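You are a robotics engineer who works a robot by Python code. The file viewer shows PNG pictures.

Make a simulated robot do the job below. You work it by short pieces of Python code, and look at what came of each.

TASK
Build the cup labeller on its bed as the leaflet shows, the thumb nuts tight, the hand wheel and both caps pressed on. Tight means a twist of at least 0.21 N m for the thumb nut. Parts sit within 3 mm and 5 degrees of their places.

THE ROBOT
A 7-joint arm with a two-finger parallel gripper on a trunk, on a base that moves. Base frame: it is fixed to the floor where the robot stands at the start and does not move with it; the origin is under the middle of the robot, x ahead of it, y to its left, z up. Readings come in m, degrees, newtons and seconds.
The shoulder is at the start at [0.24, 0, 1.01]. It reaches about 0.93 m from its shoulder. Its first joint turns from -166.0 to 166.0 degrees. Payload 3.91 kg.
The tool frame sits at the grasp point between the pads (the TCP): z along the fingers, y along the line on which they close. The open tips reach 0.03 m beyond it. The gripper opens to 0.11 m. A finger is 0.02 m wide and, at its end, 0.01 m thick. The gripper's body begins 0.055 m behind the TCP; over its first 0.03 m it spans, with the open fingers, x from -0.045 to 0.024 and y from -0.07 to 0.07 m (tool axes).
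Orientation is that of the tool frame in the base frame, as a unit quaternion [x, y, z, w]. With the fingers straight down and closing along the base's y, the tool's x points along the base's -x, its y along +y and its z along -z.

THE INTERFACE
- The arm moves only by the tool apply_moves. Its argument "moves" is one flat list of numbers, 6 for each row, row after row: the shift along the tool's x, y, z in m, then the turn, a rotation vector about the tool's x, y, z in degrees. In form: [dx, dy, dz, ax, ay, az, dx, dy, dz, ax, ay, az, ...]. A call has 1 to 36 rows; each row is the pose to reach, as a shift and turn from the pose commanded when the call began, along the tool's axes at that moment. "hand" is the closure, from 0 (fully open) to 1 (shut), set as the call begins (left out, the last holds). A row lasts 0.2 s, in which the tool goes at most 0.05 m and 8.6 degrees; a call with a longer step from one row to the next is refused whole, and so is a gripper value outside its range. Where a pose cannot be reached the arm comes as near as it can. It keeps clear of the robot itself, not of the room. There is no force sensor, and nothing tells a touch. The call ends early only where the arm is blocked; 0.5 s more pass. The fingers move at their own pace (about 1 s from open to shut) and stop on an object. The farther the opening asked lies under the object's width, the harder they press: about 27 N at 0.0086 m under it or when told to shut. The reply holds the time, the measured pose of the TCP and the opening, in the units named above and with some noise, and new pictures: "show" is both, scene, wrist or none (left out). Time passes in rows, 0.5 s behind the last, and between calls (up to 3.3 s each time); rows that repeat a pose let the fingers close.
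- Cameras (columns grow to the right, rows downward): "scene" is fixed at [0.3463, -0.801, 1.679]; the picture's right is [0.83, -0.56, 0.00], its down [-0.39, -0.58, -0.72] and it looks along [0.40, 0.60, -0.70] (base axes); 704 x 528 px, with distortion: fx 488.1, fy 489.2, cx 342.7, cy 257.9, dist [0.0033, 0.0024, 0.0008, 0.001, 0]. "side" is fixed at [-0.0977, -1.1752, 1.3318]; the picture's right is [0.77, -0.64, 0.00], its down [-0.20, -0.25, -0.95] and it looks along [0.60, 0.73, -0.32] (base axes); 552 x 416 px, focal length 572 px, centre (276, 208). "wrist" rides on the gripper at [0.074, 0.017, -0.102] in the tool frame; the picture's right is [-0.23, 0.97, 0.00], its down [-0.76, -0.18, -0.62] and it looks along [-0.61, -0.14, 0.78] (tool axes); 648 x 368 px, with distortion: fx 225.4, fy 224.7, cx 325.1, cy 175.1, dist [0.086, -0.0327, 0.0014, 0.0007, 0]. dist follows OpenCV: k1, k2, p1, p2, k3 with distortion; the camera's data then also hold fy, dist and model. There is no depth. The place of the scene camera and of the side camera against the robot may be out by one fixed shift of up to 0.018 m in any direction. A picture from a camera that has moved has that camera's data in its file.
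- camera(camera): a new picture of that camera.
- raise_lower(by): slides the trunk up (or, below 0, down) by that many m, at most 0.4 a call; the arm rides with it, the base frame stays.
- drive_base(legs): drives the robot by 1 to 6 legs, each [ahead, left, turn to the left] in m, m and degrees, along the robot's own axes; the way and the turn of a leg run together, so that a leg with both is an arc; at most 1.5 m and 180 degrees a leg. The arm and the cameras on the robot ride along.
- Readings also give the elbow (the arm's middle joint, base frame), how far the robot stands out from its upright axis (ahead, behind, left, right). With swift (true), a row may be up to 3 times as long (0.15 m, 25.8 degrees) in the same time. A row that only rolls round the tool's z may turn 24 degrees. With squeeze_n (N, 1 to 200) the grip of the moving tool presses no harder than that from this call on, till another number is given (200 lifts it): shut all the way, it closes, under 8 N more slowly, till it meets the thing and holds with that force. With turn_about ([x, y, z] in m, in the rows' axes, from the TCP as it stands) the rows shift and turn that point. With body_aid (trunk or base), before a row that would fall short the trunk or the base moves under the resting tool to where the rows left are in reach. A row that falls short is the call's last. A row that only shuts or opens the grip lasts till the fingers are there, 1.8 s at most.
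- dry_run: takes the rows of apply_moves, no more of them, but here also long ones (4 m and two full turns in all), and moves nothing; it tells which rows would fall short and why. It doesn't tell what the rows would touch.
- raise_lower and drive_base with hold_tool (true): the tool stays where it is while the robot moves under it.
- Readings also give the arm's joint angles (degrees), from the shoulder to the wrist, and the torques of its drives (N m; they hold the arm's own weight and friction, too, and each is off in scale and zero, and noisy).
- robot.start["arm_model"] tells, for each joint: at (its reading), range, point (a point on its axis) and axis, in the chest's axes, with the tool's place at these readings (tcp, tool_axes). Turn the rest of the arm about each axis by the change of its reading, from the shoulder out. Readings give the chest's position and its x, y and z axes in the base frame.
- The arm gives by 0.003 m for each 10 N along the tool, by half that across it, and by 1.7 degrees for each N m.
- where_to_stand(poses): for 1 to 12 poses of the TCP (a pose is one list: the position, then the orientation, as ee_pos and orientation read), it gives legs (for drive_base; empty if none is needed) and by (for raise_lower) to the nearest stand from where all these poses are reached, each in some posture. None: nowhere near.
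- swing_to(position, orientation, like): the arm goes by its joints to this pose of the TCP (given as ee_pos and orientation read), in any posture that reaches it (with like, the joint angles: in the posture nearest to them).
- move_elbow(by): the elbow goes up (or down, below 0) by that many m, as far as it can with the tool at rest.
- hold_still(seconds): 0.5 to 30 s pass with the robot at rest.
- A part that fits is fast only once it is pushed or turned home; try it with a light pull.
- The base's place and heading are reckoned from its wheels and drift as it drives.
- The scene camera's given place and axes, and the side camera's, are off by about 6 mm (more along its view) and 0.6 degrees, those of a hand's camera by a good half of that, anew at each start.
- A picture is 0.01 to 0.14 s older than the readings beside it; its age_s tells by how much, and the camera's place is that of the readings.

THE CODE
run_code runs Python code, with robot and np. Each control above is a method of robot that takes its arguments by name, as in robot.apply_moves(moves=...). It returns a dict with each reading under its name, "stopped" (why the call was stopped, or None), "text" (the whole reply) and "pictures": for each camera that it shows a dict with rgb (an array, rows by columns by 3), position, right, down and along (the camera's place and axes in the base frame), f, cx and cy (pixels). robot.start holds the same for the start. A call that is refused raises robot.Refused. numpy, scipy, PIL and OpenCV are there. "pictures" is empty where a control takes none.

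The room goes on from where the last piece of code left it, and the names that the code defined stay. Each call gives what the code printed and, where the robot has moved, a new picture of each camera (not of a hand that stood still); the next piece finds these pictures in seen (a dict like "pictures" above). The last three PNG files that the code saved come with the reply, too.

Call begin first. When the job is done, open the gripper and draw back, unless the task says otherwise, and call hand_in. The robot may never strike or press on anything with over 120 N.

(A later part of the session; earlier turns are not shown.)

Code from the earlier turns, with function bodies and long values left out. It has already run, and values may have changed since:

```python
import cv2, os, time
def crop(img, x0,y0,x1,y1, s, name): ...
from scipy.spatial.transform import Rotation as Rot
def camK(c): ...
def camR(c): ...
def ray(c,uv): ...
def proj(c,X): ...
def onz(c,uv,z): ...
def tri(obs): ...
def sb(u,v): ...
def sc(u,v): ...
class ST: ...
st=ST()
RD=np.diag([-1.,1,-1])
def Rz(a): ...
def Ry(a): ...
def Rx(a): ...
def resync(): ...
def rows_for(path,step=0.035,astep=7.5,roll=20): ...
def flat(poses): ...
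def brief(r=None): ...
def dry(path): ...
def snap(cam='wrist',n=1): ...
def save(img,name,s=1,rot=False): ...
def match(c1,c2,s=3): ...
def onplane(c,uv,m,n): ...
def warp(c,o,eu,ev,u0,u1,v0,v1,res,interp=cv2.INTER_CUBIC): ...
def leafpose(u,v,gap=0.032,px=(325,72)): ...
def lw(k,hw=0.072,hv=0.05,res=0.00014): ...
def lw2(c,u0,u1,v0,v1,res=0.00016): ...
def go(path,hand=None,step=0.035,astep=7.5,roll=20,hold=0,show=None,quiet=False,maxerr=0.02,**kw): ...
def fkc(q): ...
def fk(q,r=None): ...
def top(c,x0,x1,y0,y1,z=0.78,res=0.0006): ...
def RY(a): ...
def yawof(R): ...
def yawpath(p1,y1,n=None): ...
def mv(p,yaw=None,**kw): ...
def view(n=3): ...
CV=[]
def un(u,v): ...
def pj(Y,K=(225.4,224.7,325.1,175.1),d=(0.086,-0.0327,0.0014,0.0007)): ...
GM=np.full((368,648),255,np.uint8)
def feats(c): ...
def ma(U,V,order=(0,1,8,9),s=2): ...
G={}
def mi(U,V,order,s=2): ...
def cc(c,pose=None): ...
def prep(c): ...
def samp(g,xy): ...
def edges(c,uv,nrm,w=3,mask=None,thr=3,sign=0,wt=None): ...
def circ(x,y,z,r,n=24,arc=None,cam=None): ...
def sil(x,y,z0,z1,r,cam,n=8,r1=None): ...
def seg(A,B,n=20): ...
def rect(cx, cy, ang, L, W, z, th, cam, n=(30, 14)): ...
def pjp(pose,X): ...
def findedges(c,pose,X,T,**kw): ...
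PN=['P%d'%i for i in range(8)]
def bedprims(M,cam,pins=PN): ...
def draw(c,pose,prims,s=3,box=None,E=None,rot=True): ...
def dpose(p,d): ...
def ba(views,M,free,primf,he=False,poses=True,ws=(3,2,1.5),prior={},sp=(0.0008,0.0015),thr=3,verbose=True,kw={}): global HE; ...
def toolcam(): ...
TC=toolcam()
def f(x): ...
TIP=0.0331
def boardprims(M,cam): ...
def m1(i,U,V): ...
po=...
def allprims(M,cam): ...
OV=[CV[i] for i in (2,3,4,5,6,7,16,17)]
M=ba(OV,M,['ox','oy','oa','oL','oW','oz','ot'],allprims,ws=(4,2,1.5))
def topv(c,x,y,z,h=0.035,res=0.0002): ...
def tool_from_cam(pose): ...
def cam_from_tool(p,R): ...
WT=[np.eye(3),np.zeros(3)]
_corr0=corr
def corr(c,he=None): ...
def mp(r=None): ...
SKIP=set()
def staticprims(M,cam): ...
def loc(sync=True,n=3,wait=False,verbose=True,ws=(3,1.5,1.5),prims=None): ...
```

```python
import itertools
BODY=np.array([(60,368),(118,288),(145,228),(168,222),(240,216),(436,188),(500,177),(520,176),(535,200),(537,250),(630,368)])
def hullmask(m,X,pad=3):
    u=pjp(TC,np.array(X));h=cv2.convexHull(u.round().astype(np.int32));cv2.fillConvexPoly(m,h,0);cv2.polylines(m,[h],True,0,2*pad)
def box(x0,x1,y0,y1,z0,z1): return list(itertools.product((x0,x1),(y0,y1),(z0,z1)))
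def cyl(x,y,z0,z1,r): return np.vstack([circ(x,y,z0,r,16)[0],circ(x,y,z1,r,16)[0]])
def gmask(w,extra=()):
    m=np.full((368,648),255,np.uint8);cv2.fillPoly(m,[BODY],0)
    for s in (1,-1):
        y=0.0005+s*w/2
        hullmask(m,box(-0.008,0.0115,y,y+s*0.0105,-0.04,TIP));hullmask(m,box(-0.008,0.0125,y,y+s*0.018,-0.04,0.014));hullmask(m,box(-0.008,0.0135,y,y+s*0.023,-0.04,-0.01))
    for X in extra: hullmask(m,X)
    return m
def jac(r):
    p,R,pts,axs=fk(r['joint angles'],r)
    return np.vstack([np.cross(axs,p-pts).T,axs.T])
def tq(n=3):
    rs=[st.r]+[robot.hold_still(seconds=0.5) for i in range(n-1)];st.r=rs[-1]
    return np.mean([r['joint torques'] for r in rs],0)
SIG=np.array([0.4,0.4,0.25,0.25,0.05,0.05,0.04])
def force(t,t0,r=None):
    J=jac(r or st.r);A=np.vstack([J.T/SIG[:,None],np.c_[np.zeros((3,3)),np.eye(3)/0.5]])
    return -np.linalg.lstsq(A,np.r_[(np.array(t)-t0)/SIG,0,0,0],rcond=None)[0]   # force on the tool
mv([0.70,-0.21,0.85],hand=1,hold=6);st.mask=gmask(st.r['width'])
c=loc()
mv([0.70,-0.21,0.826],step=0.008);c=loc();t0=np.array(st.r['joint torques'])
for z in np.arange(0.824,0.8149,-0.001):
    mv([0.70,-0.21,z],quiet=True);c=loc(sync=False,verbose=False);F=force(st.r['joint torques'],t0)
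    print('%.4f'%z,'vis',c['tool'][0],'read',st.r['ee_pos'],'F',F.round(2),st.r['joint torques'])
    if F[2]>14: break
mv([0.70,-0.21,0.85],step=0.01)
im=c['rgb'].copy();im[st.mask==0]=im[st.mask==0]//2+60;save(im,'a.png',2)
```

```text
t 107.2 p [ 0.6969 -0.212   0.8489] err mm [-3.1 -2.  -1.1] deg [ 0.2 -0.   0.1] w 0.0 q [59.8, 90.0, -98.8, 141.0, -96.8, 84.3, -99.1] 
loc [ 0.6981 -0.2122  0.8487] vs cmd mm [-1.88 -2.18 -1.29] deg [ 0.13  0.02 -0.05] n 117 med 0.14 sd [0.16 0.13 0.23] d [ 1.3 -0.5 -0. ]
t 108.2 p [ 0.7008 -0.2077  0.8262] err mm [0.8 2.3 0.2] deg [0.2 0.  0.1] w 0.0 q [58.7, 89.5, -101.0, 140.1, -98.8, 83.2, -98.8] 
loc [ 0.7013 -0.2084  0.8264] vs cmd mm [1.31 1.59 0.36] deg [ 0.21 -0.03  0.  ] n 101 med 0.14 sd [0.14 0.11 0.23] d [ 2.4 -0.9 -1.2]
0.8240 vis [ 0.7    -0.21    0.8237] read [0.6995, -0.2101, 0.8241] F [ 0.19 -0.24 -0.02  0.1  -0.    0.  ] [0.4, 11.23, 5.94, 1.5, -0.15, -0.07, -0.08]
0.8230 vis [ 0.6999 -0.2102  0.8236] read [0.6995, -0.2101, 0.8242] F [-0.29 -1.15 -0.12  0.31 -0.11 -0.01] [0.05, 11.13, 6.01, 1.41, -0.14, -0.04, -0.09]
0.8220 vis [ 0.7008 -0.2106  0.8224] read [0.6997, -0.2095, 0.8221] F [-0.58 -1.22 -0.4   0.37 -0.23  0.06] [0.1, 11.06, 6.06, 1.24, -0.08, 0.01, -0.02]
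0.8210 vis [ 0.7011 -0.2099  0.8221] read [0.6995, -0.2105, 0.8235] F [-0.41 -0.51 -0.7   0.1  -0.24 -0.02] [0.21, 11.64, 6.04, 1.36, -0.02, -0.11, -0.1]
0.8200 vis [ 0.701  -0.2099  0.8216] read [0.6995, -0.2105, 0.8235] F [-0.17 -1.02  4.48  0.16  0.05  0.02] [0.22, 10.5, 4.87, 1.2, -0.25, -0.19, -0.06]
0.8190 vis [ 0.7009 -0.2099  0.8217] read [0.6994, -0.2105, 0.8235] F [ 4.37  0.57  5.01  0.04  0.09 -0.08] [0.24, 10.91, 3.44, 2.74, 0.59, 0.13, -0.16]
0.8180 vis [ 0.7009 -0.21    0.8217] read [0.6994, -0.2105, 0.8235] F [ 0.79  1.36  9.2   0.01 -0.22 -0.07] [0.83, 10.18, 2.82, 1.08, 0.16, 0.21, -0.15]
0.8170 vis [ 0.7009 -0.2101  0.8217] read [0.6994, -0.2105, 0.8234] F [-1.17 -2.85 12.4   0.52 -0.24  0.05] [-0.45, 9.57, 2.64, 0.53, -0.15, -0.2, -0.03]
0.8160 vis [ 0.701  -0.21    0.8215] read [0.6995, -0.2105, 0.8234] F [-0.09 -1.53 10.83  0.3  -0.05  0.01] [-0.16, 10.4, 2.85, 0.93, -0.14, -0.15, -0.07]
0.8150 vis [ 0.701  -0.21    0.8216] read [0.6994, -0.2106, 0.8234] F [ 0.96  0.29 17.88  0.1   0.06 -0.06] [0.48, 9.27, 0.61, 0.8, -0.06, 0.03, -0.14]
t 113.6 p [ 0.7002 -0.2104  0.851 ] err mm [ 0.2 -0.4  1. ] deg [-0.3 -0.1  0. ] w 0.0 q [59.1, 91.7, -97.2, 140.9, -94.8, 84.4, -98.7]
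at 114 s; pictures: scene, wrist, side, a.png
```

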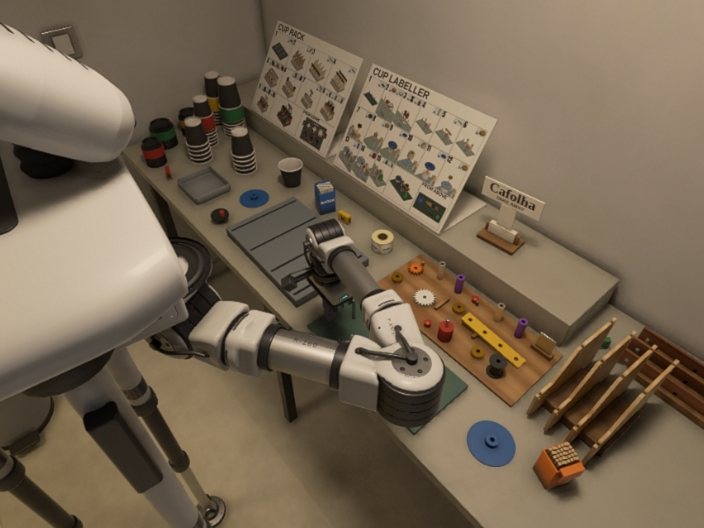

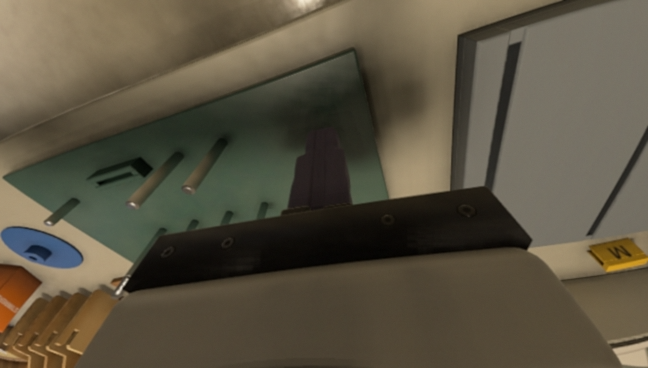

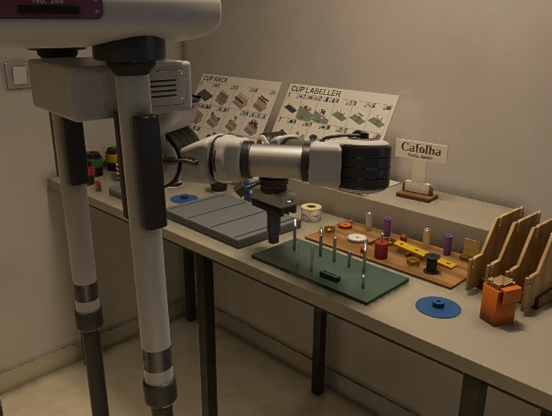

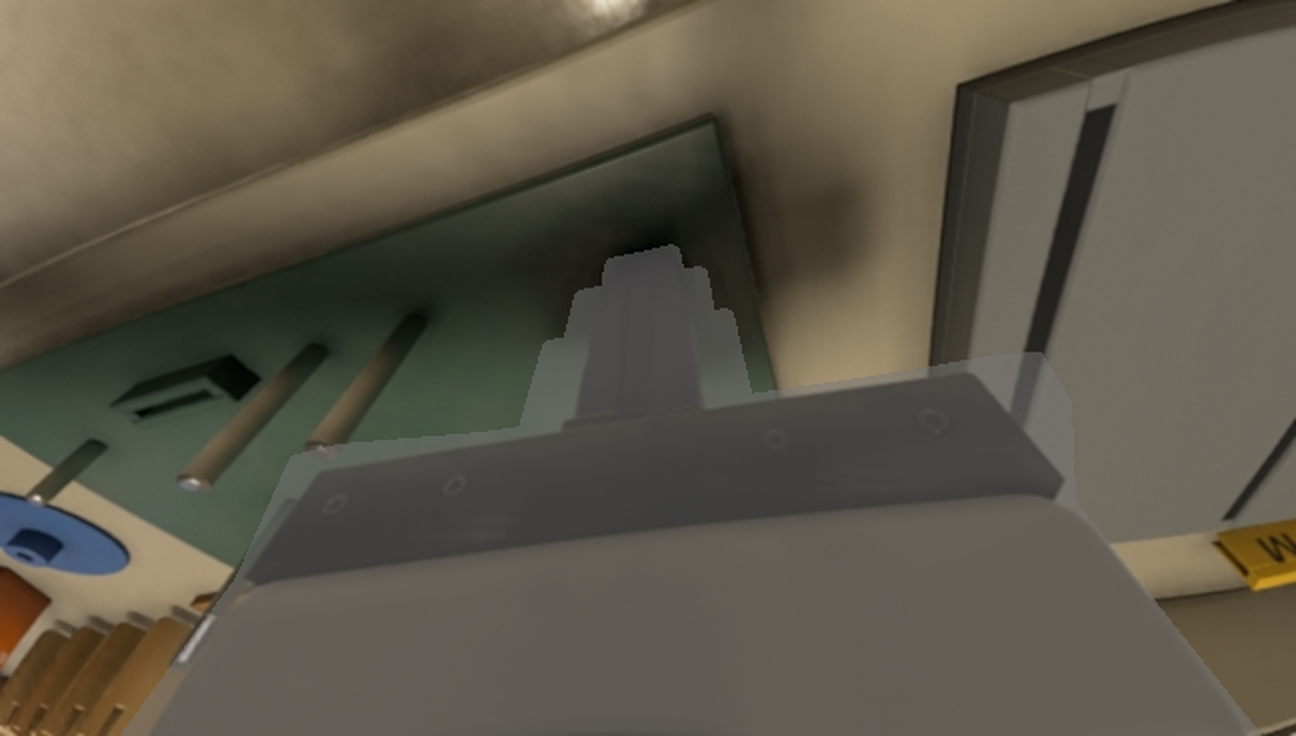

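```python
TIP=0.035
def gmask(w,extra=()):
    m=np.full((368,648),255,np.uint8);cv2.fillPoly(m,[BODY],0)
    for s in (1,-1):
        y=0.0005+s*w/2
        hullmask(m,box(-0.008,0.0115,y,y+s*0.0095,-0.04,0.0335),2);hullmask(m,box(-0.008,0.0125,y,y+s*0.016,-0.04,0.014),2)
    for X in extra: hullmask(m,X)
    return m
mv([0.72,-0.21,0.93],-20,hand=0.45);st.mask=gmask(st.r['width']);print(st.r['width'])
OZ=0.7828
def pfun(kind):
    def f(m,cam):
        x,y,z=m['x'],m['y'],m['z'];o={}
        if 'h' in kind: o['h']=circ(x,y,z,m['rh'],20)
        if 'o' in kind: o['o']=circ(x,y,z,m['r'],32)
        if 'f' in kind: o['f']=circ(x,y,z,m['r'],18,arc=(95,265),cam=cam)
        if 's' in kind: o['s']=sil(x,y,z-m['H']+0.003,z-0.003,m['r'],cam,10)
        if 'b' in kind: o['b']=circ(x,y,z-m['H'],m['r'],12,arc=(-65,65),cam=cam)
        return o
    return f
PT={}
def fitpart(k,views,free,kind,ws=(2.5,1.5,1.2),**init):
    m=dict(PT.get(k,{}));m.update(init)
    print(k,end=' ');m=ba(views,m,free,pfun(kind),poses=False,ws=ws);PT[k]=m;return m
def sheet(k,views,kind,s=6,h=36):
    ims=[]
    for c in views:
        m=PT[k];pose=c['pose'];u=pjp(pose,np.array([m['x'],m['y'],m['z']-m.get('H',0)/2])).round().astype(int)
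        x0=int(np.clip(u[0]-h,0,648-2*h));y0=int(np.clip(u[1]-h,0,368-2*h))
        ims.append(draw(c,pose,pfun(kind)(m,pose[0]),s,box=(x0,y0,x0+2*h,y0+2*h)))
    return np.hstack(ims)
VV={'og':(5,6,7,11,16),'wg':(2,5,6,7,8,16),'nA':(2,6,7,11,15),'nB':(1,3,4,6,16,17),'nC':(3,4,5,6,7,17)}
for k in VV:
    g=G[k];vs=[CV[i] for i in VV[k]]
    if k[0]=='n': fitpart(k,vs,['x','y','z','rh','r','H'],'hob',x=g[0],y=g[1],z=g[2],rh=0.0045,r=0.0152,H=0.012)
    else: fitpart(k,vs,['x','y','z','rh'],'h',x=g[0],y=g[1],z=g[2],rh=0.0045)
VV.update(u1=(1,6,7,16,17),u2=(0,4,5),s1=(5,7,11,16,2),s2=(0,1,5,6,17),sp=(3,4,5,6,7))
for k in ('u1','u2','s1','s2'):
    g=G[k];fitpart(k,[CV[i] for i in VV[k]],['x','y','z','rh','r','H'],'hosb',x=g[0],y=g[1],z=g[2],rh=0.0045,r=0.008 if k[0]=='u' else 0.007,H=0.049)
g=G['sp'];fitpart('sp',[CV[i] for i in VV['sp']],['x','y','z','rh','r','H'],'hob',x=g[0],y=g[1],z=g[2],rh=0.0045,r=0.018,H=0.04)
g=G['rr'];VV['rr']=(0,3,5,6,7,17);fitpart('rr',[CV[i] for i in VV['rr']],['x','y','z','r','H'],'osb',ws=(4,2,1.5),x=g[0],y=g[1],z=0.821,r=0.016,H=0.04)
def phase(c,x,y,z,N,r0,r1,pose=None):
    pose=pose or c['pose'];a=np.linspace(0,2*np.pi,N*16,endpoint=False);rr=np.linspace(r0,r1,5)
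    X=np.stack([x+rr[:,None]*np.cos(a),y+rr[:,None]*np.sin(a),np.full((5,len(a)),z)],-1)
    u=pjp(pose,X);v=samp(prep(c),u).mean(0);q=u[2].round().astype(int);mk=c.get('mask',GM)[q[:,1].clip(0,367),q[:,0].clip(0,647)]>0
    from scipy.ndimage import uniform_filter1d
    s=v[:,0] if N==14 else v[:,2]
    s=s-uniform_filter1d(s,16,mode='wrap');F=(s*mk*np.exp(1j*N*a)).sum()/max(mk.sum(),1)
    return np.degrees(np.angle(F))/N,abs(F)   # world angle of a tooth
for k,N,r0,r1 in (('og',14,0.0158,0.0178),('wg',20,0.023,0.0255)):
    print(k,[np.round(phase(CV[i],PT[k]['x'],PT[k]['y'],PT[k]['z'],N,r0,r1),1) for i in VV[k]])
save(np.vstack([sheet(k,[CV[i] for i in VV[k][:3]],kind,5,40) for k,kind in (('rr','osb'),('sp','hob'),('s2','hosb'))]),'a.png')
```

```text
t 114.6 p [ 0.7199 -0.2109  0.9309] err mm [-0.1 -0.9  0.9] deg [-0.2 -0.1  0.2] w 0.0604 q [58.9, 96.5, -83.8, 137.1, -81.2, 89.7, -82.3] 
0.0604
og n 100 med px 0.20 x=0.9719(0.12) y=-0.1847(0.12) z=0.7937(0.15) rh=0.0041(0.05)
wg n 120 med px 0.29 x=0.9267(0.09) y=-0.2709(0.08) z=0.7933(0.14) rh=0.0041(0.04)
nA n 298 med px 0.42 x=0.9135(0.04) y=-0.1838(0.04) z=0.7968(0.08) rh=0.0043(0.04) r=0.0146(0.03) H=0.0126(0.16)
nB n 357 med px 0.27 x=0.9702(0.05) y=-0.3411(0.03) z=0.7962(0.08) rh=0.0043(0.04) r=0.0147(0.03) H=0.0133(0.14)
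nC n 351 med px 0.33 x=0.9178(0.05) y=-0.4543(0.05) z=0.7961(0.09) rh=0.0042(0.04) r=0.0147(0.04) H=0.0126(0.18)
u1 n 373 med px 0.32 x=1.0118(0.08) y=-0.2962(0.03) z=0.8323(0.08) rh=0.0040(0.06) r=0.0092(0.03) H=0.0491(0.12)
u2 n 243 med px 0.16 x=1.0308(0.21) y=-0.4693(0.10) z=0.8307(0.22) rh=0.0040(0.06) r=0.0093(0.04) H=0.0493(0.16)
s1 n 371 med px 0.33 x=1.0046(0.06) y=-0.2390(0.04) z=0.8341(0.06) rh=0.0040(0.05) r=0.0080(0.03) H=0.0496(0.11)
s2 n 356 med px 0.30 x=1.0237(0.09) y=-0.4112(0.04) z=0.8327(0.08) rh=0.0041(0.06) r=0.0079(0.03) H=0.0504(0.15)
sp n 291 med px 0.40 x=0.9168(0.06) y=-0.5048(0.10) z=0.8229(0.12) rh=0.0041(0.06) r=0.0181(0.05) H=0.0382(0.16)
rr n 359 med px 0.35 x=0.8910(0.04) y=-0.3800(0.03) z=0.8224(0.09) r=0.0158(0.02) H=0.0383(0.19)
og [array([10. , 17.4]), array([10.2, 17.6]), array([10.3,  6.7]), array([ 9.8, 17.5]), array([9.8, 8.8])]
wg [array([-1.4,  8.7]), array([-1.4, 26.5]), array([-1.7, 14.6]), array([-1.4, 14.1]), array([-1.3, 10.8]), array([-1.4, 20.3])]
at 115 s; pictures: scene, wrist, side, a.png
```

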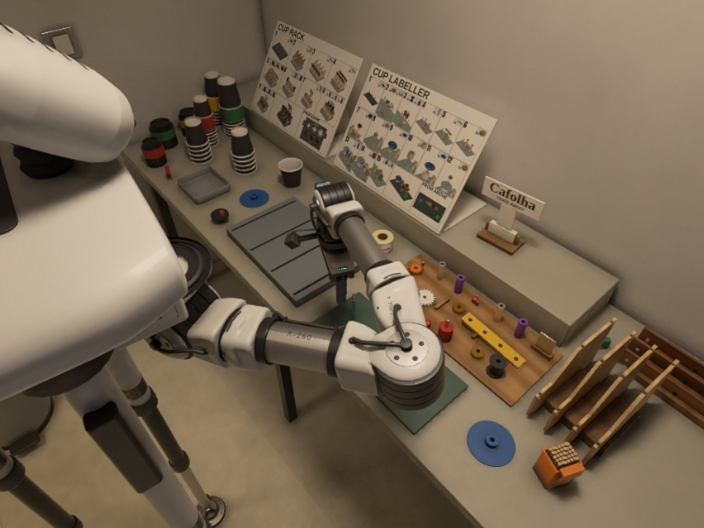

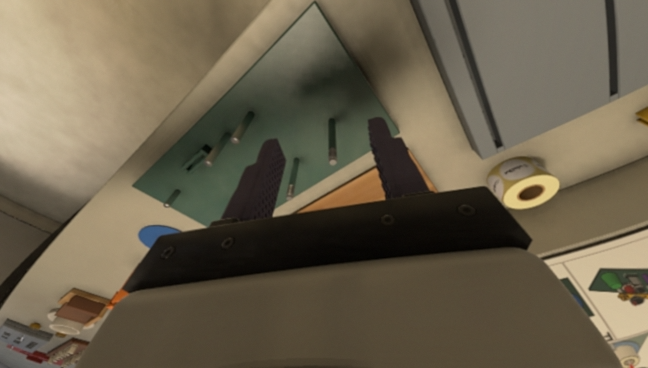

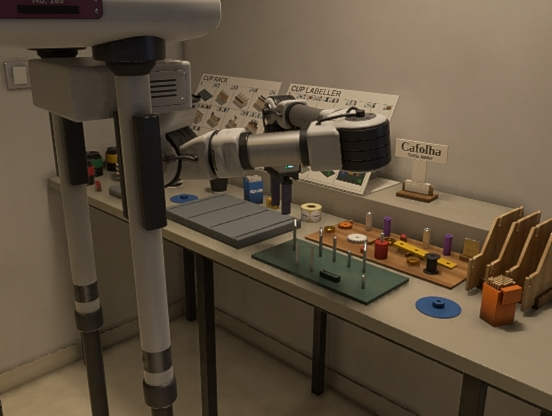

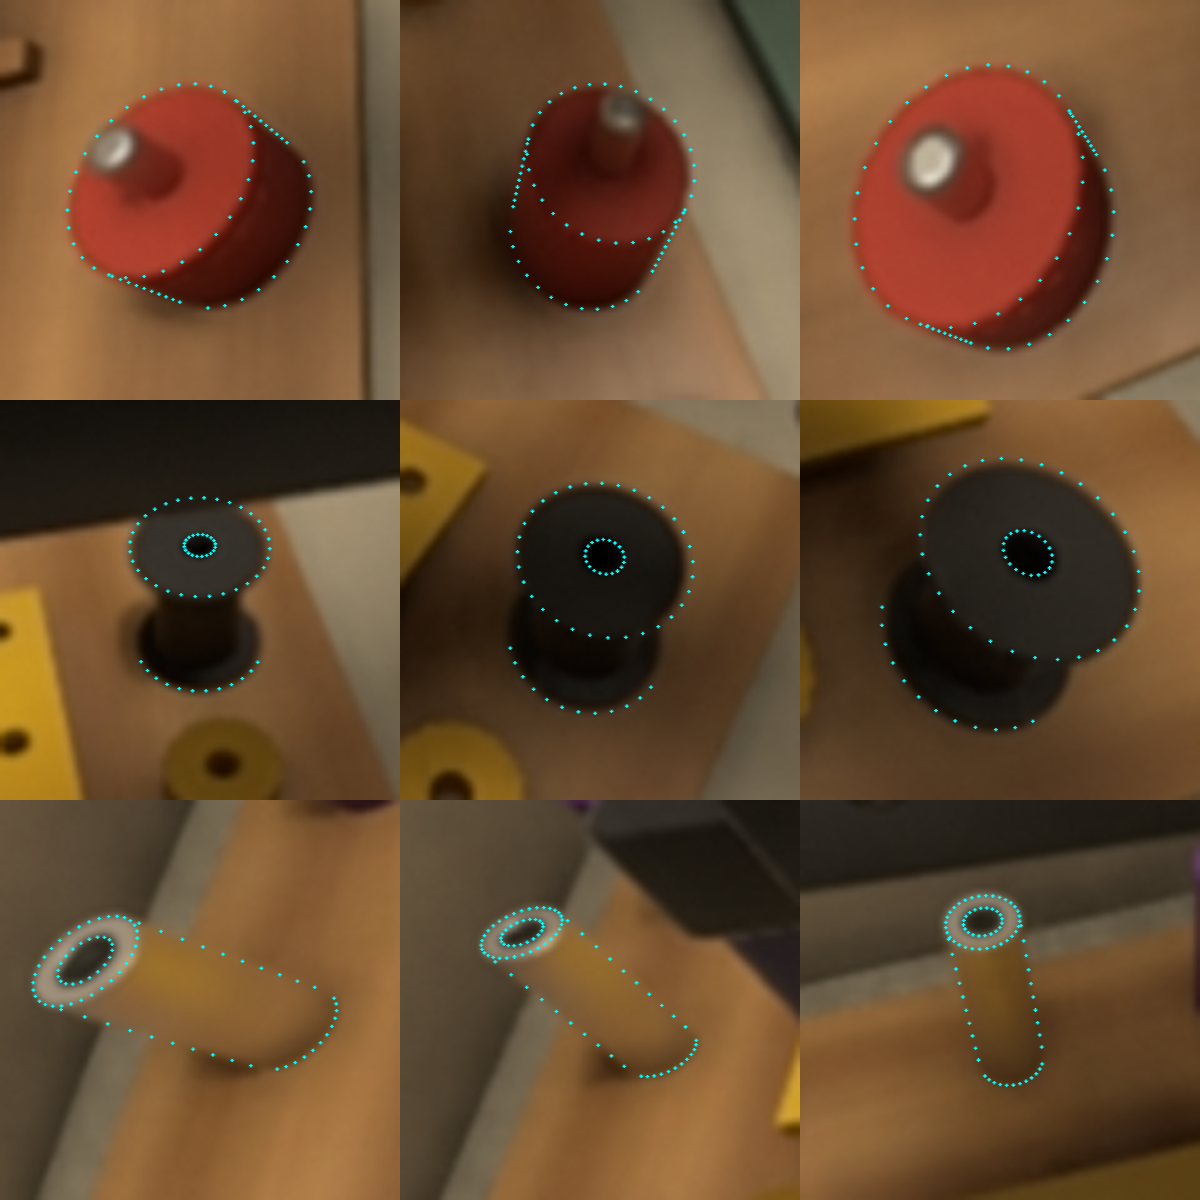

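```python
OZ=0.7836;BZ=M['bz'];GOFF=np.array([0.0018,0.0005,0])
def hv(w): return float(np.clip(1-w/0.1098,0,1))
def gxy(x,y,yaw): return (np.array([x,y,0])-RY(yaw)@GOFF)[:2]
def travel(x,y,yaw,z=0.94,zend=None,**kw):
    if st.p[2]<z-0.003: mv([st.p[0],st.p[1],z],quiet=True,step=0.025)
    mv([x,y,max(z,zend or 0)],yaw,quiet=True,**kw)
    if zend is not None and zend<z: mv([x,y,zend],quiet=True,step=0.025)
    brief()
def servo(p,yaw=None,tol=0.0005,it=4,step=0.01,verbose=True):
    p=np.array(p,float)
    for i in range(it):
        mv(p,yaw,quiet=True,step=step,hold=1);c=loc(sync=False,verbose=False);e=c['tool'][0]-p;er=np.degrees(Rot.from_matrix(c['tool'][1]@st.R.T).as_rotvec())
        if np.abs(e).max()<tol and np.abs(er).max()<0.35: break
        if i<it-1: st.p,st.R=c['tool'][0].copy(),c['tool'][1].copy()
    if verbose: print('servo',i,'err',np.round(e*1e3,2),np.round(er,2),'n',ba.n,'med %.2f'%ba.med,'d',np.round(c['d'][:3]*1e3,1))
    return c
def zoom(c,X,h=60,s=6,prims={},hv_=None):
    u=pjp(c['pose'],np.array(X,float)).round().astype(int);hv_=hv_ or h
    x0=int(np.clip(u[0]-h,0,648-2*h));y0=int(np.clip(u[1]-hv_,0,368-2*hv_))
    return draw(c,c['pose'],prims,s,box=(x0,y0,x0+2*h,y0+2*hv_))
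def pxyz(k): return np.array([PT[k]['x'],PT[k]['y'],PT[k]['z']])
yaw=-15.7
xy=gxy(PT['og']['x'],PT['og']['y'],yaw)
travel(*xy,yaw,zend=0.85,hand=hv(0.054));st.mask=gmask(st.r['width'])
c=loc();m=fitpart('og',[c],['x','y'],'h');xy=gxy(m['x'],m['y'],yaw)
c=servo([*xy,m['z']+TIP+0.004]);m=fitpart('og',[c],['x','y'],'h');print(phase(c,*pxyz('og'),14,0.0158,0.0178))
save(zoom(c,pxyz('og'),90,6,pfun('h')(m,c['pose'][0]),60),'a.png')
```

```text
t 118.5 p [ 0.9718 -0.1857  0.8492] err mm [-1.7  0.  -0.8] deg [-0.6  0.2  0.3] w 0.0543 q [33.2, 90.0, -94.9, 84.0, -89.7, 85.6, -114.4] 
loc [ 0.9732 -0.1849  0.8502] vs cmd mm [-0.32  0.8   0.19] deg [-0.53  0.12  0.14] n 35 med 0.09 sd [0.29 0.14 0.19] d [-0.1 -1.9  0.4]
og n 20 med px 0.34 x=0.9718(0.11) y=-0.1841(0.12)
servo 2 err [ 0.1   0.34 -0.  ] [0.35 0.24 0.  ] n 29 med 0.16 d [-0.  -0.2  1.8]
og n 20 med px 0.45 x=0.9722(0.13) y=-0.1840(0.10)
(np.float64(10.587361072917787), np.float64(12.029864156805294))
at 120 s; pictures: scene, wrist, side, a.png
```

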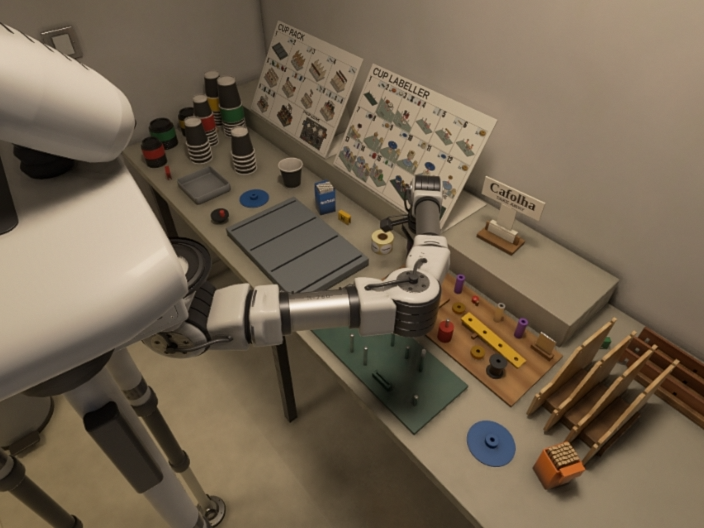

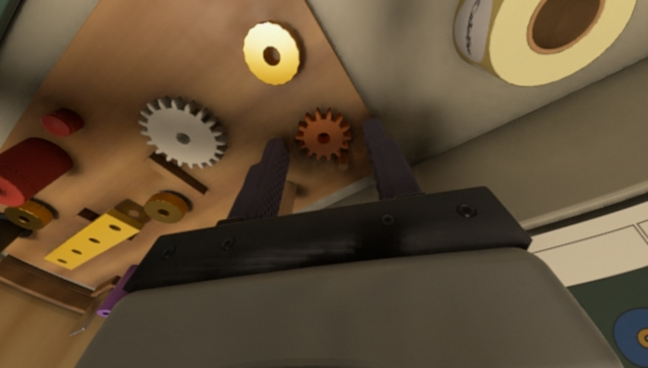

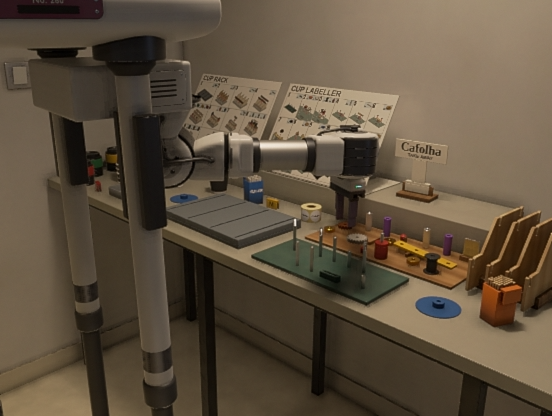

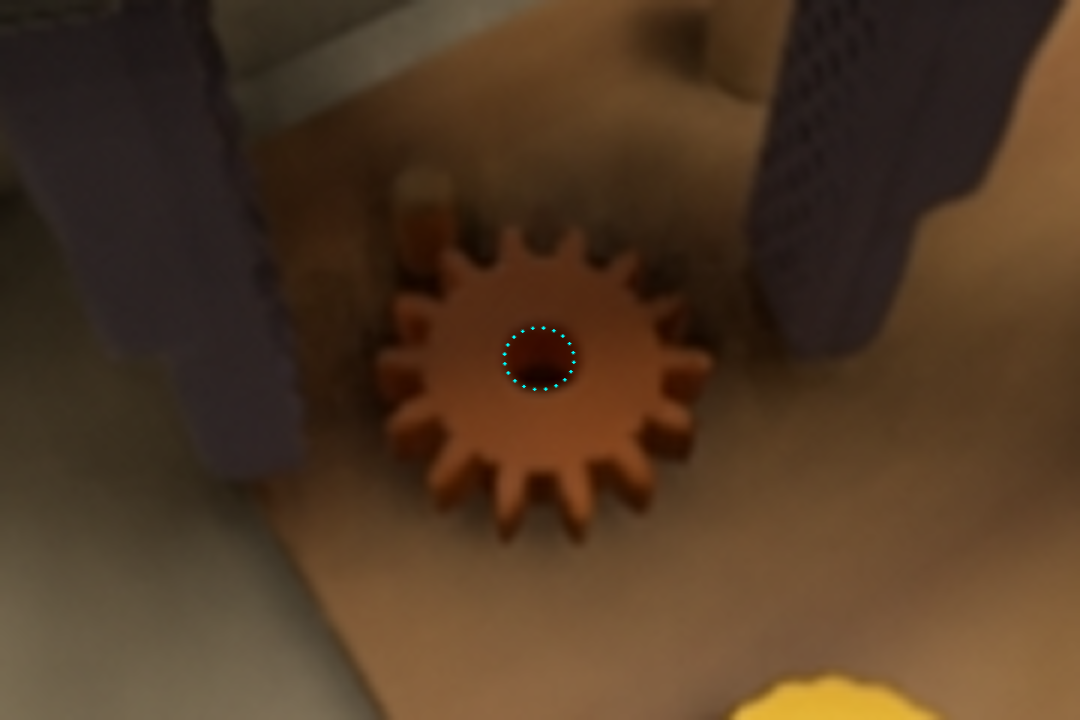

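```python
class H_: pass
H=H_()
def grip(k,hand=1,**kw):
    mv(st.p,hand=hand,hold=5,quiet=True,**kw);st.mask=gmask(st.r['width']);c=loc(sync=False,verbose=False)
    H.k=k;H.dz=c['tool'][0][2]-PT[k]['z'];H.w=st.r['width'];print('grip w',H.w,'top dz in tool %.4f'%H.dz,'tool',c['tool'][0]);return c
def inhand(c,kind,free=('x','y'),ws=(3,1.5,1.2),show=True,wt=None):
    # fit in a frame with the tool at the origin, upright
    k=H.k;d=dict(rgb=c['rgb'],pose=cam_from_tool(np.zeros(3),RD),mask=gmask(st.r['width']))
    m=dict(PT[k]);m.update(x=-GOFF[0],y=GOFF[1],z=-H.dz)
    if getattr(H,'m',None) and H.m['k']==k: m.update({a:H.m[a] for a in 'xyz'})
    m=ba([d],m,list(free),pfun(kind),poses=False,ws=ws,verbose=show);m['k']=k;H.m=m;H.d=d
    H.off=RD.T@np.array([m['x'],m['y'],m['z']]);return m
c=servo([*gxy(m['x'],m['y'],yaw),OZ+TIP+0.0015],tol=0.0007,step=0.006)
c=grip('og');inhand(c,'h',('x','y','rh'))
mv(st.p+[0,0,0.025],step=0.01);c=loc();m=inhand(c,'h',('x','y','rh'));print(phase(H.d,m['x'],m['y'],m['z'],14,0.0158,0.0178))
save(zoom(H.d,[m['x'],m['y'],m['z']],60,8,pfun('h')(m,None),45),'a.png')
```

```text
servo 1 err [-0.61 -0.09  0.25] [ 0.15 -0.26 -0.25] n 22 med 0.14 d [-0.1 -1.5  0.5]
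grip w 0.0377 top dz in tool 0.0263 tool [ 0.9727 -0.1856  0.8201]
n 20 med px 0.05 x=-0.0015(0.07) y=0.0004(0.07) rh=0.0045(0.05)
t 124.8 p [ 0.9707 -0.1858  0.8451] err mm [-3.1 -0.9  0. ] deg [-0.1 -0.2 -0.3] w 0.0377 q [33.9, 89.7, -95.3, 84.9, -90.0, 84.6, -113.7] 
loc [ 0.9713 -0.1863  0.846 ] vs cmd mm [-2.55 -1.39  0.91] deg [ 0.15 -0.16 -0.39] n 39 med 0.20 sd [0.28 0.14 0.21] d [-0.5 -0.8  0. ]
n 20 med px 0.07 x=-0.0015(0.07) y=0.0004(0.08) rh=0.0045(0.05)
(np.float64(0.536191724764501), np.float64(4.0942841069303055))
at 125 s; pictures: scene, wrist, side, a.png
```

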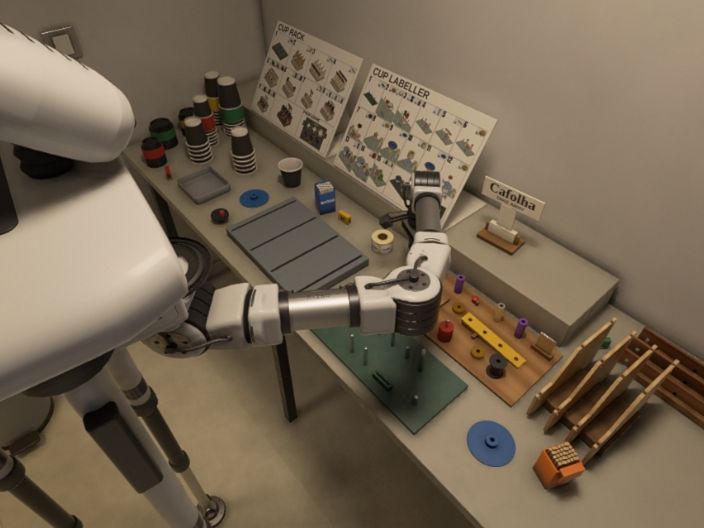

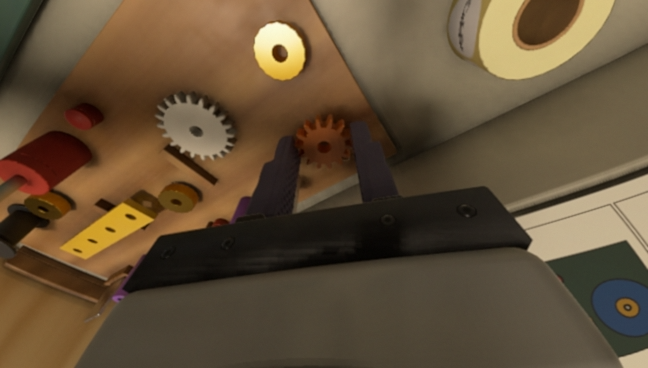

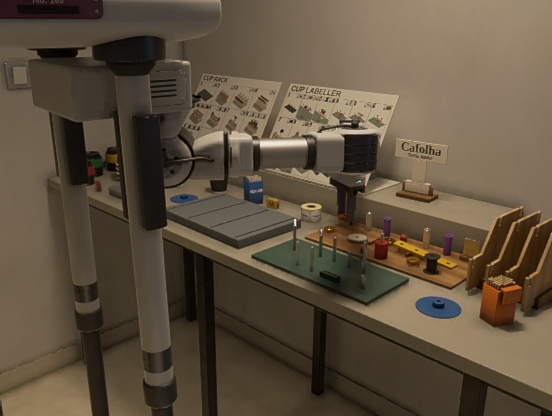

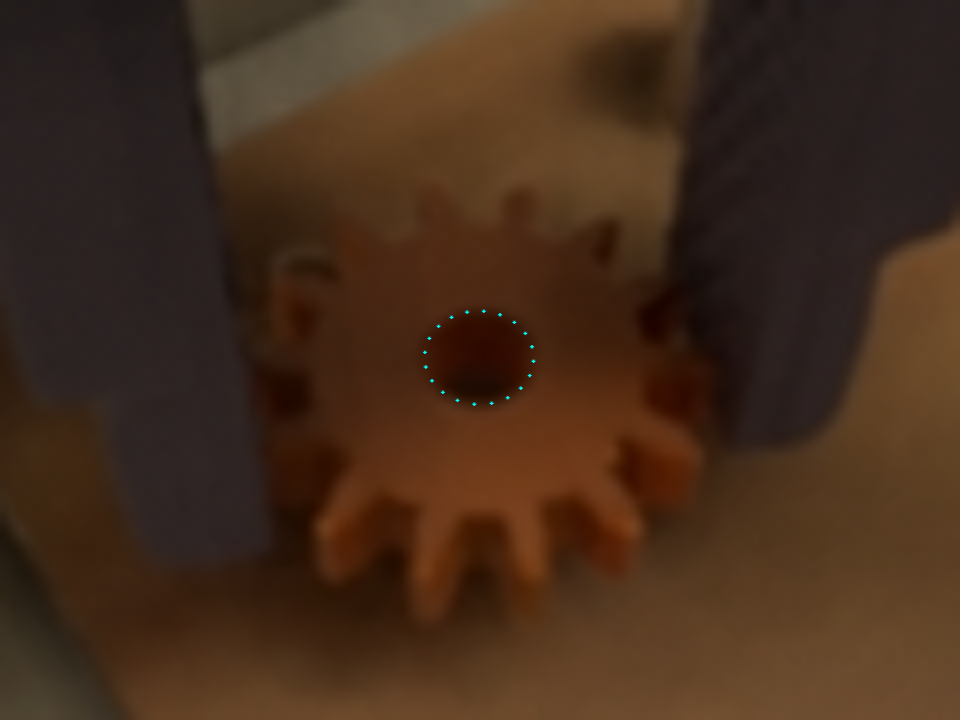

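```python
def heldmask(r,top=None,bot=None):
    o=H.off;st.mask=gmask(st.r['width'],[cyl(o[0],o[1],o[2] if top is None else top,o[2]+H.h if bot is None else bot,r)])
def tgt(xy,zb,yaw):
    # TCP position that puts the held part's bottom centre at xy, zb
    return np.array([xy[0],xy[1],zb])-RY(yaw)@(H.off+[0,0,H.h])
def pin(k): return np.array([M[k+'x'],M[k+'y'],M[k+'z']])
def pinsheet(c,k,h=70,s=7):
    pr=bedprims(M,c['pose'][0]);return zoom(c,pin(k)-[0,0,0.02],h,s,{a:b for a,b in pr.items() if a[0]=='P'},55)
H.h=0.010;heldmask(0.021)
yaw=-84;T=tgt(pin('P2'),pin('P2')[2]+0.04,yaw)
travel(T[0],T[1],yaw,z=0.94,zend=T[2]);c=loc();m=inhand(c,'h');a=pinsheet(c,'P2')
c=servo(tgt(pin('P2'),pin('P2')[2]+0.003,yaw),tol=0.0004,it=5);m=inhand(c,'h')
save(np.hstack([a,pinsheet(c,'P2')]),'a.png')
```

```text
t 129.2 p [ 0.7827 -0.3368  0.9237] err mm [ 2.5 -1.6 -0.1] deg [-0.2 -0.1  0.3] w 0.0377 q [73.0, 97.0, -87.9, 125.5, -83.3, 87.9, -44.6] 
loc [ 0.7827 -0.3362  0.9243] vs cmd mm [ 2.56 -1.    0.49] deg [-0.17 -0.08  0.45] n 126 med 0.14 sd [0.17 0.23 0.15] d [ 0.  -0.2  0.1]
n 20 med px 0.42 x=-0.0015(0.14) y=0.0008(0.11)
servo 4 err [-0.65  0.81  0.34] [-0.16 -0.06 -0.03] n 124 med 0.13 d [-0.3 -0.5  1. ]
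n 20 med px 0.34 x=-0.0016(0.12) y=0.0008(0.10)
at 133 s; pictures: scene, wrist, side, a.png
```

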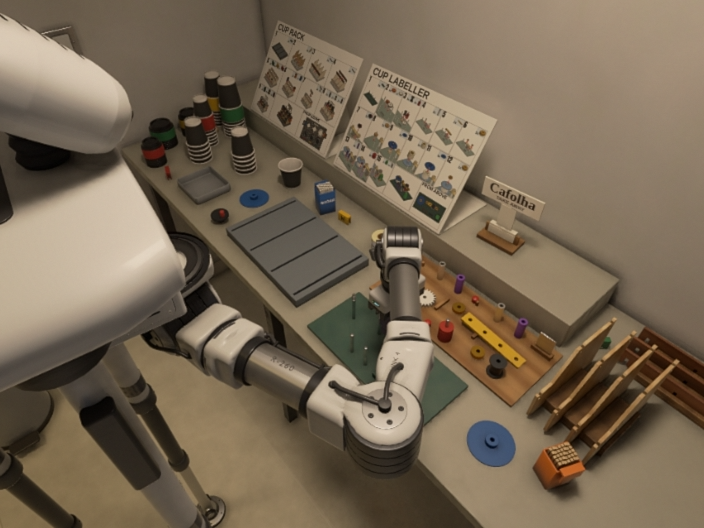

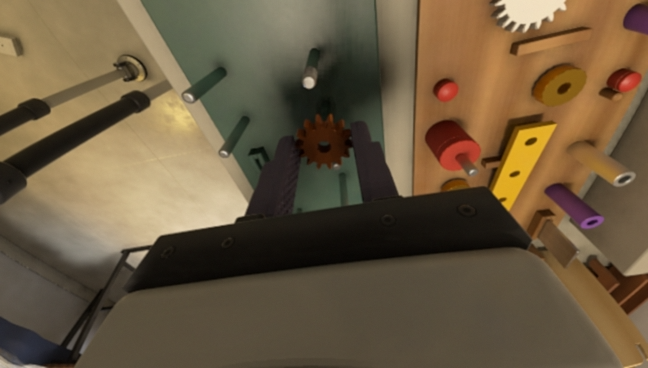

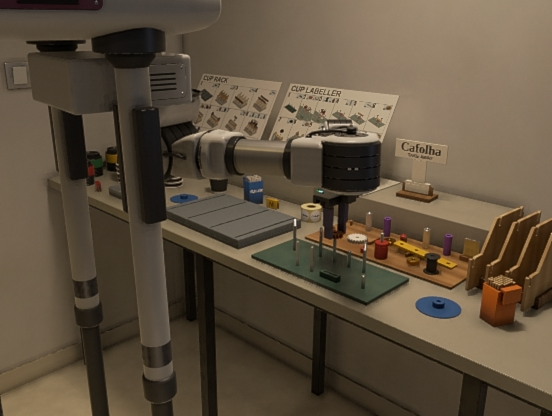

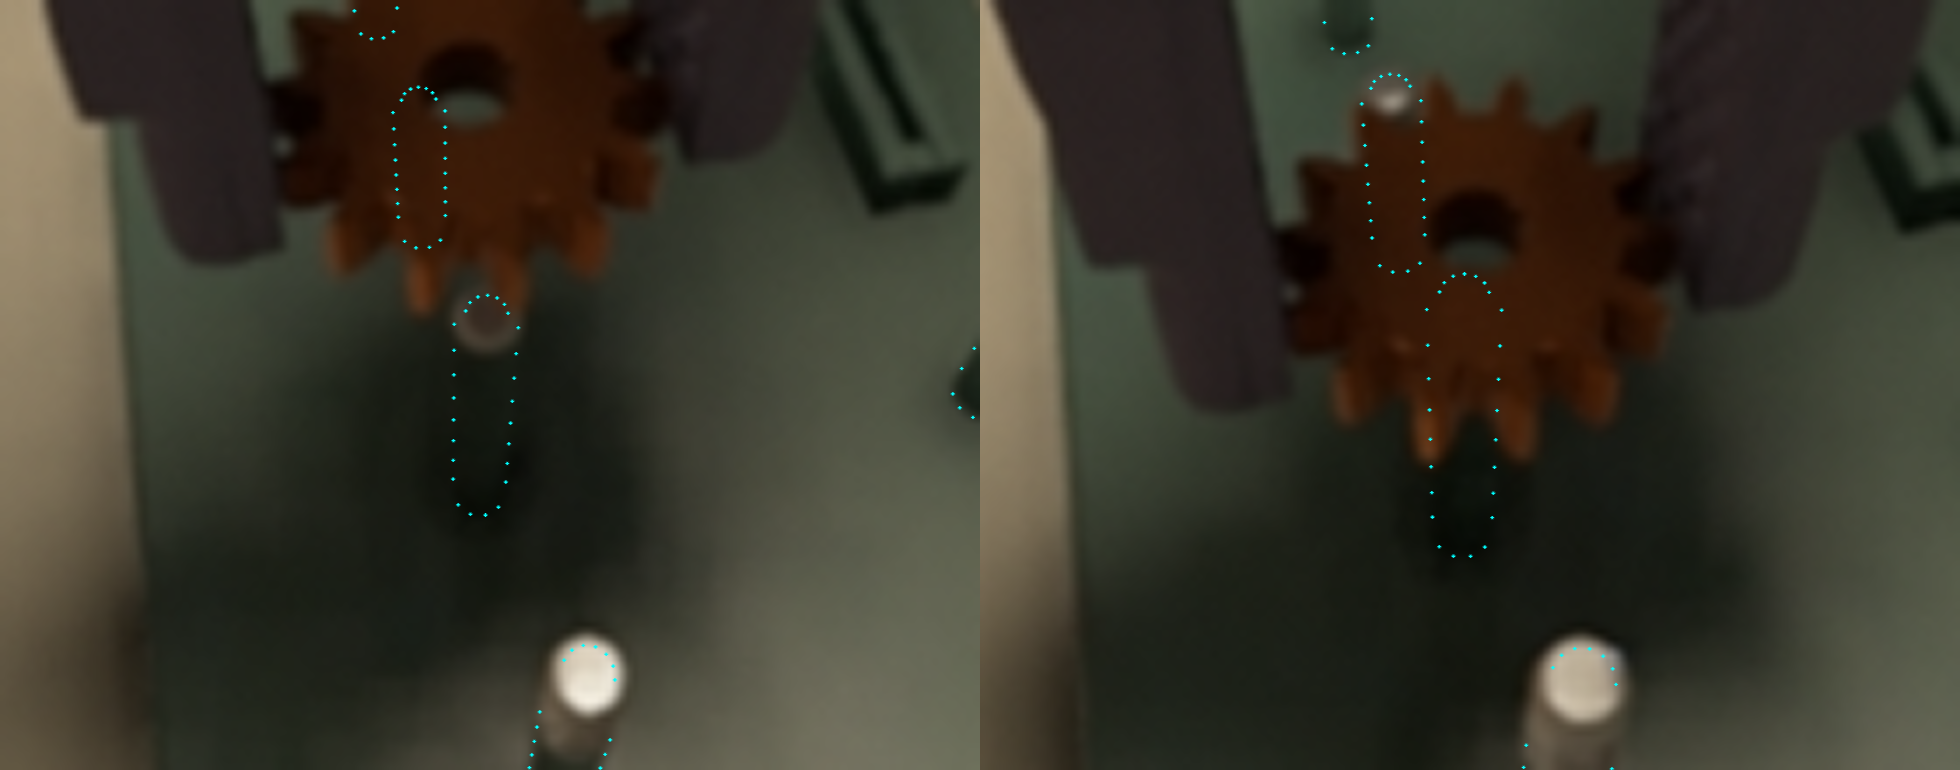

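```python
T=tgt(pin('P2'),pin('P2')[2]+0.003,yaw)
for i in range(3):
    c=loc(sync=False,wait=True,verbose=False);print('hold',np.round((c['tool'][0]-T)*1e3,2))
for i in range(8):
    e=c['tool'][0]-T;st.p=T+0.5*e
    mv(T,quiet=True);c=loc(sync=False,verbose=False);print(np.round(-0.5*e*1e3,2),'->',np.round((c['tool'][0]-T)*1e3,2),st.r['joint angles'],st.r['chest position'])
```

```text
hold [-1.04  1.03  0.32]
hold [-1.05  1.04  0.29]
hold [-1.05  1.04  0.3 ]
[ 0.53 -0.52 -0.15] -> [-0.5   0.73 -0.41] [72.8, 93.2, -92.9, 126.4, -89.2, 86.0, -43.1] [0.2965, -0.2631, 1.0986]
[ 0.25 -0.36  0.21] -> [-0.68  0.68 -0.15] [72.8, 93.2, -92.9, 126.4, -89.2, 86.0, -43.1] [0.2966, -0.2631, 1.0986]
[ 0.34 -0.34  0.08] -> [ 0.05  0.19 -0.12] [72.8, 93.2, -92.9, 126.2, -89.2, 86.0, -43.3] [0.2965, -0.2631, 1.0986]
[-0.02 -0.09  0.06] -> [ 0.2   0.16 -0.17] [72.8, 93.2, -92.9, 126.2, -89.2, 86.0, -43.3] [0.2965, -0.2631, 1.0986]
[-0.1  -0.08  0.08] -> [0.21 0.19 0.61] [72.8, 93.3, -92.7, 126.2, -89.1, 86.0, -43.3] [0.2965, -0.2631, 1.0986]
[-0.1 -0.1 -0.3] -> [0.17 0.14 0.86] [72.8, 93.3, -92.7, 126.2, -89.1, 86.0, -43.3] [0.2965, -0.2631, 1.0986]
[-0.09 -0.07 -0.43] -> [-0.28 -0.56  0.05] [73.0, 93.2, -92.9, 126.3, -89.2, 86.0, -43.4] [0.2965, -0.2631, 1.0986]
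[ 0.14  0.28 -0.03] -> [-0.48 -0.72 -0.24] [73.0, 93.2, -92.9, 126.3, -89.2, 86.0, -43.4] [0.2965, -0.2631, 1.0986]
at 138 s; pictures: scene, wrist, side
```

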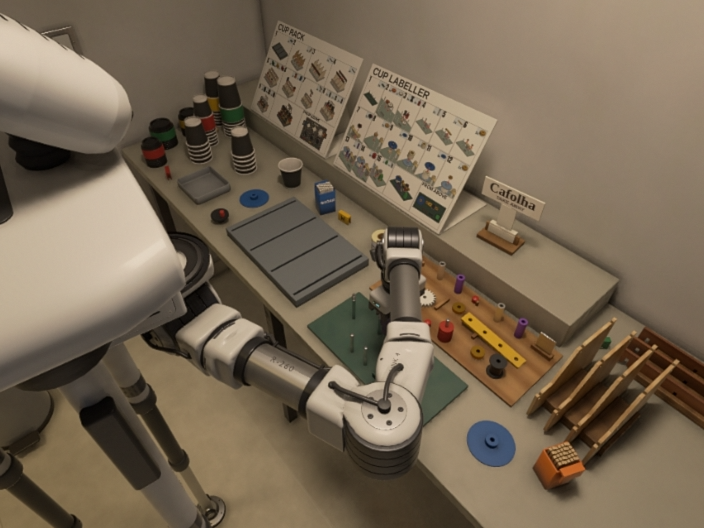

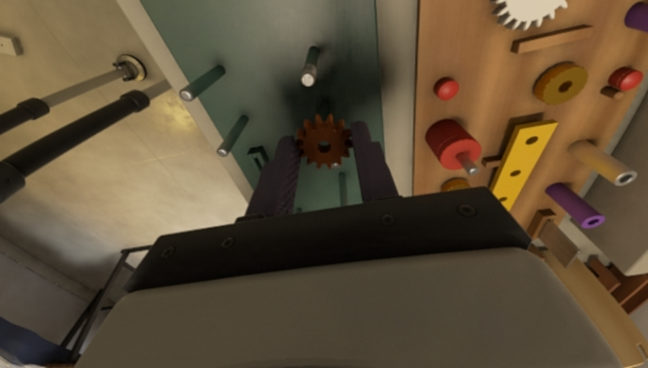

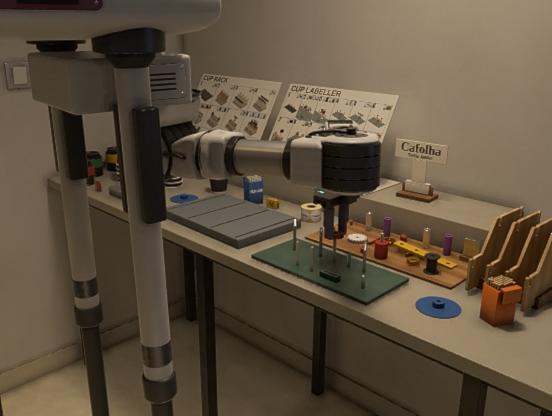

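```python
def servo(p,yaw=None,tol=0.0005,it=6,step=0.01,verbose=True,tolz=0.0008):
    p=np.array(p,float)
    for i in range(it):
        mv(p,yaw,quiet=True,step=step,hold=1);c=loc(sync=False,verbose=False);e=c['tool'][0]-p;rv=Rot.from_matrix(c['tool'][1]@st.R.T).as_rotvec();er=np.degrees(rv)
        if np.hypot(*e[:2])<tol and abs(e[2])<tolz and np.abs(er).max()<0.35: break
        g=0.85 if i==0 else 0.5
        if i<it-1: st.p,st.R=p+g*e,Rot.from_rotvec(g*rv).as_matrix()@st.R
    if verbose: print('servo',i,'err',np.round(e*1e3,2),np.round(er,2),'n',ba.n,'med %.2f'%ba.med,'d',np.round(c['d'][:3]*1e3,1))
    st.c=c;return c
def partpos(c): return c['tool'][0]+c['tool'][1]@(H.off+[0,0,H.h])
def descend(xy,zs,lagmax=0.0022,gain=0.4,yaw=None,ref=None):
    t0=np.array(st.r['joint torques']);c=st.c
    for zb in zs:
        e=(partpos(c)-[*xy[:2],0])[:2];st.p=st.p+np.r_[np.clip(gain*e,-0.0006,0.0006),0]
        T=tgt(xy,zb,st.yaw if yaw is None else yaw);mv(T,yaw,quiet=True,step=0.004,hold=0);c=loc(sync=False,verbose=False);st.c=c
        q=partpos(c);lag=q[2]-zb;F=force(st.r['joint torques'],t0)
        print('cmd %.1f is %.1f lag %.1f'%((zb-(ref or BZ))*1e3,(q[2]-(ref or BZ))*1e3,lag*1e3),'xy',np.round((q[:2]-xy[:2])*1e3,2),'F',F[:3].round(1),'n',ba.n)
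        if lag>lagmax: print('BLOCKED');return False
    return True
c=servo(T);zt=pin('P2')[2]
ok=descend(pin('P2'),[zt+0.001,zt-0.001,zt-0.003,zt-0.005,zt-0.008,zt-0.012])
save(pinsheet(st.c,'P2'),'a.png')
```

```text
servo 2 err [ 0.18  0.09 -0.25] [-0.11 -0.07 -0.05] n 122 med 0.14 d [-0.8 -0.3  0.6]
cmd 62.0 is 62.7 lag 0.7 xy [ 1.06 -0.61] F [1.4 0.2 0.5] n 122
cmd 60.0 is 61.9 lag 1.9 xy [ 0.5  -0.07] F [0.  0.4 2.4] n 122
cmd 58.0 is 59.1 lag 1.1 xy [0.   0.68] F [ 0.3 -0.2 -0.1] n 119
cmd 56.0 is 56.9 lag 0.9 xy [0.02 0.67] F [ 0.3 -0.1  0.4] n 118
cmd 53.0 is 54.3 lag 1.3 xy [0.04 0.6 ] F [ 0.5 -0.   1.7] n 118
cmd 49.0 is 49.6 lag 0.6 xy [0.16 0.67] F [ 0.3  0.5 -0.1] n 113
at 143 s; pictures: scene, wrist, side, a.png
```

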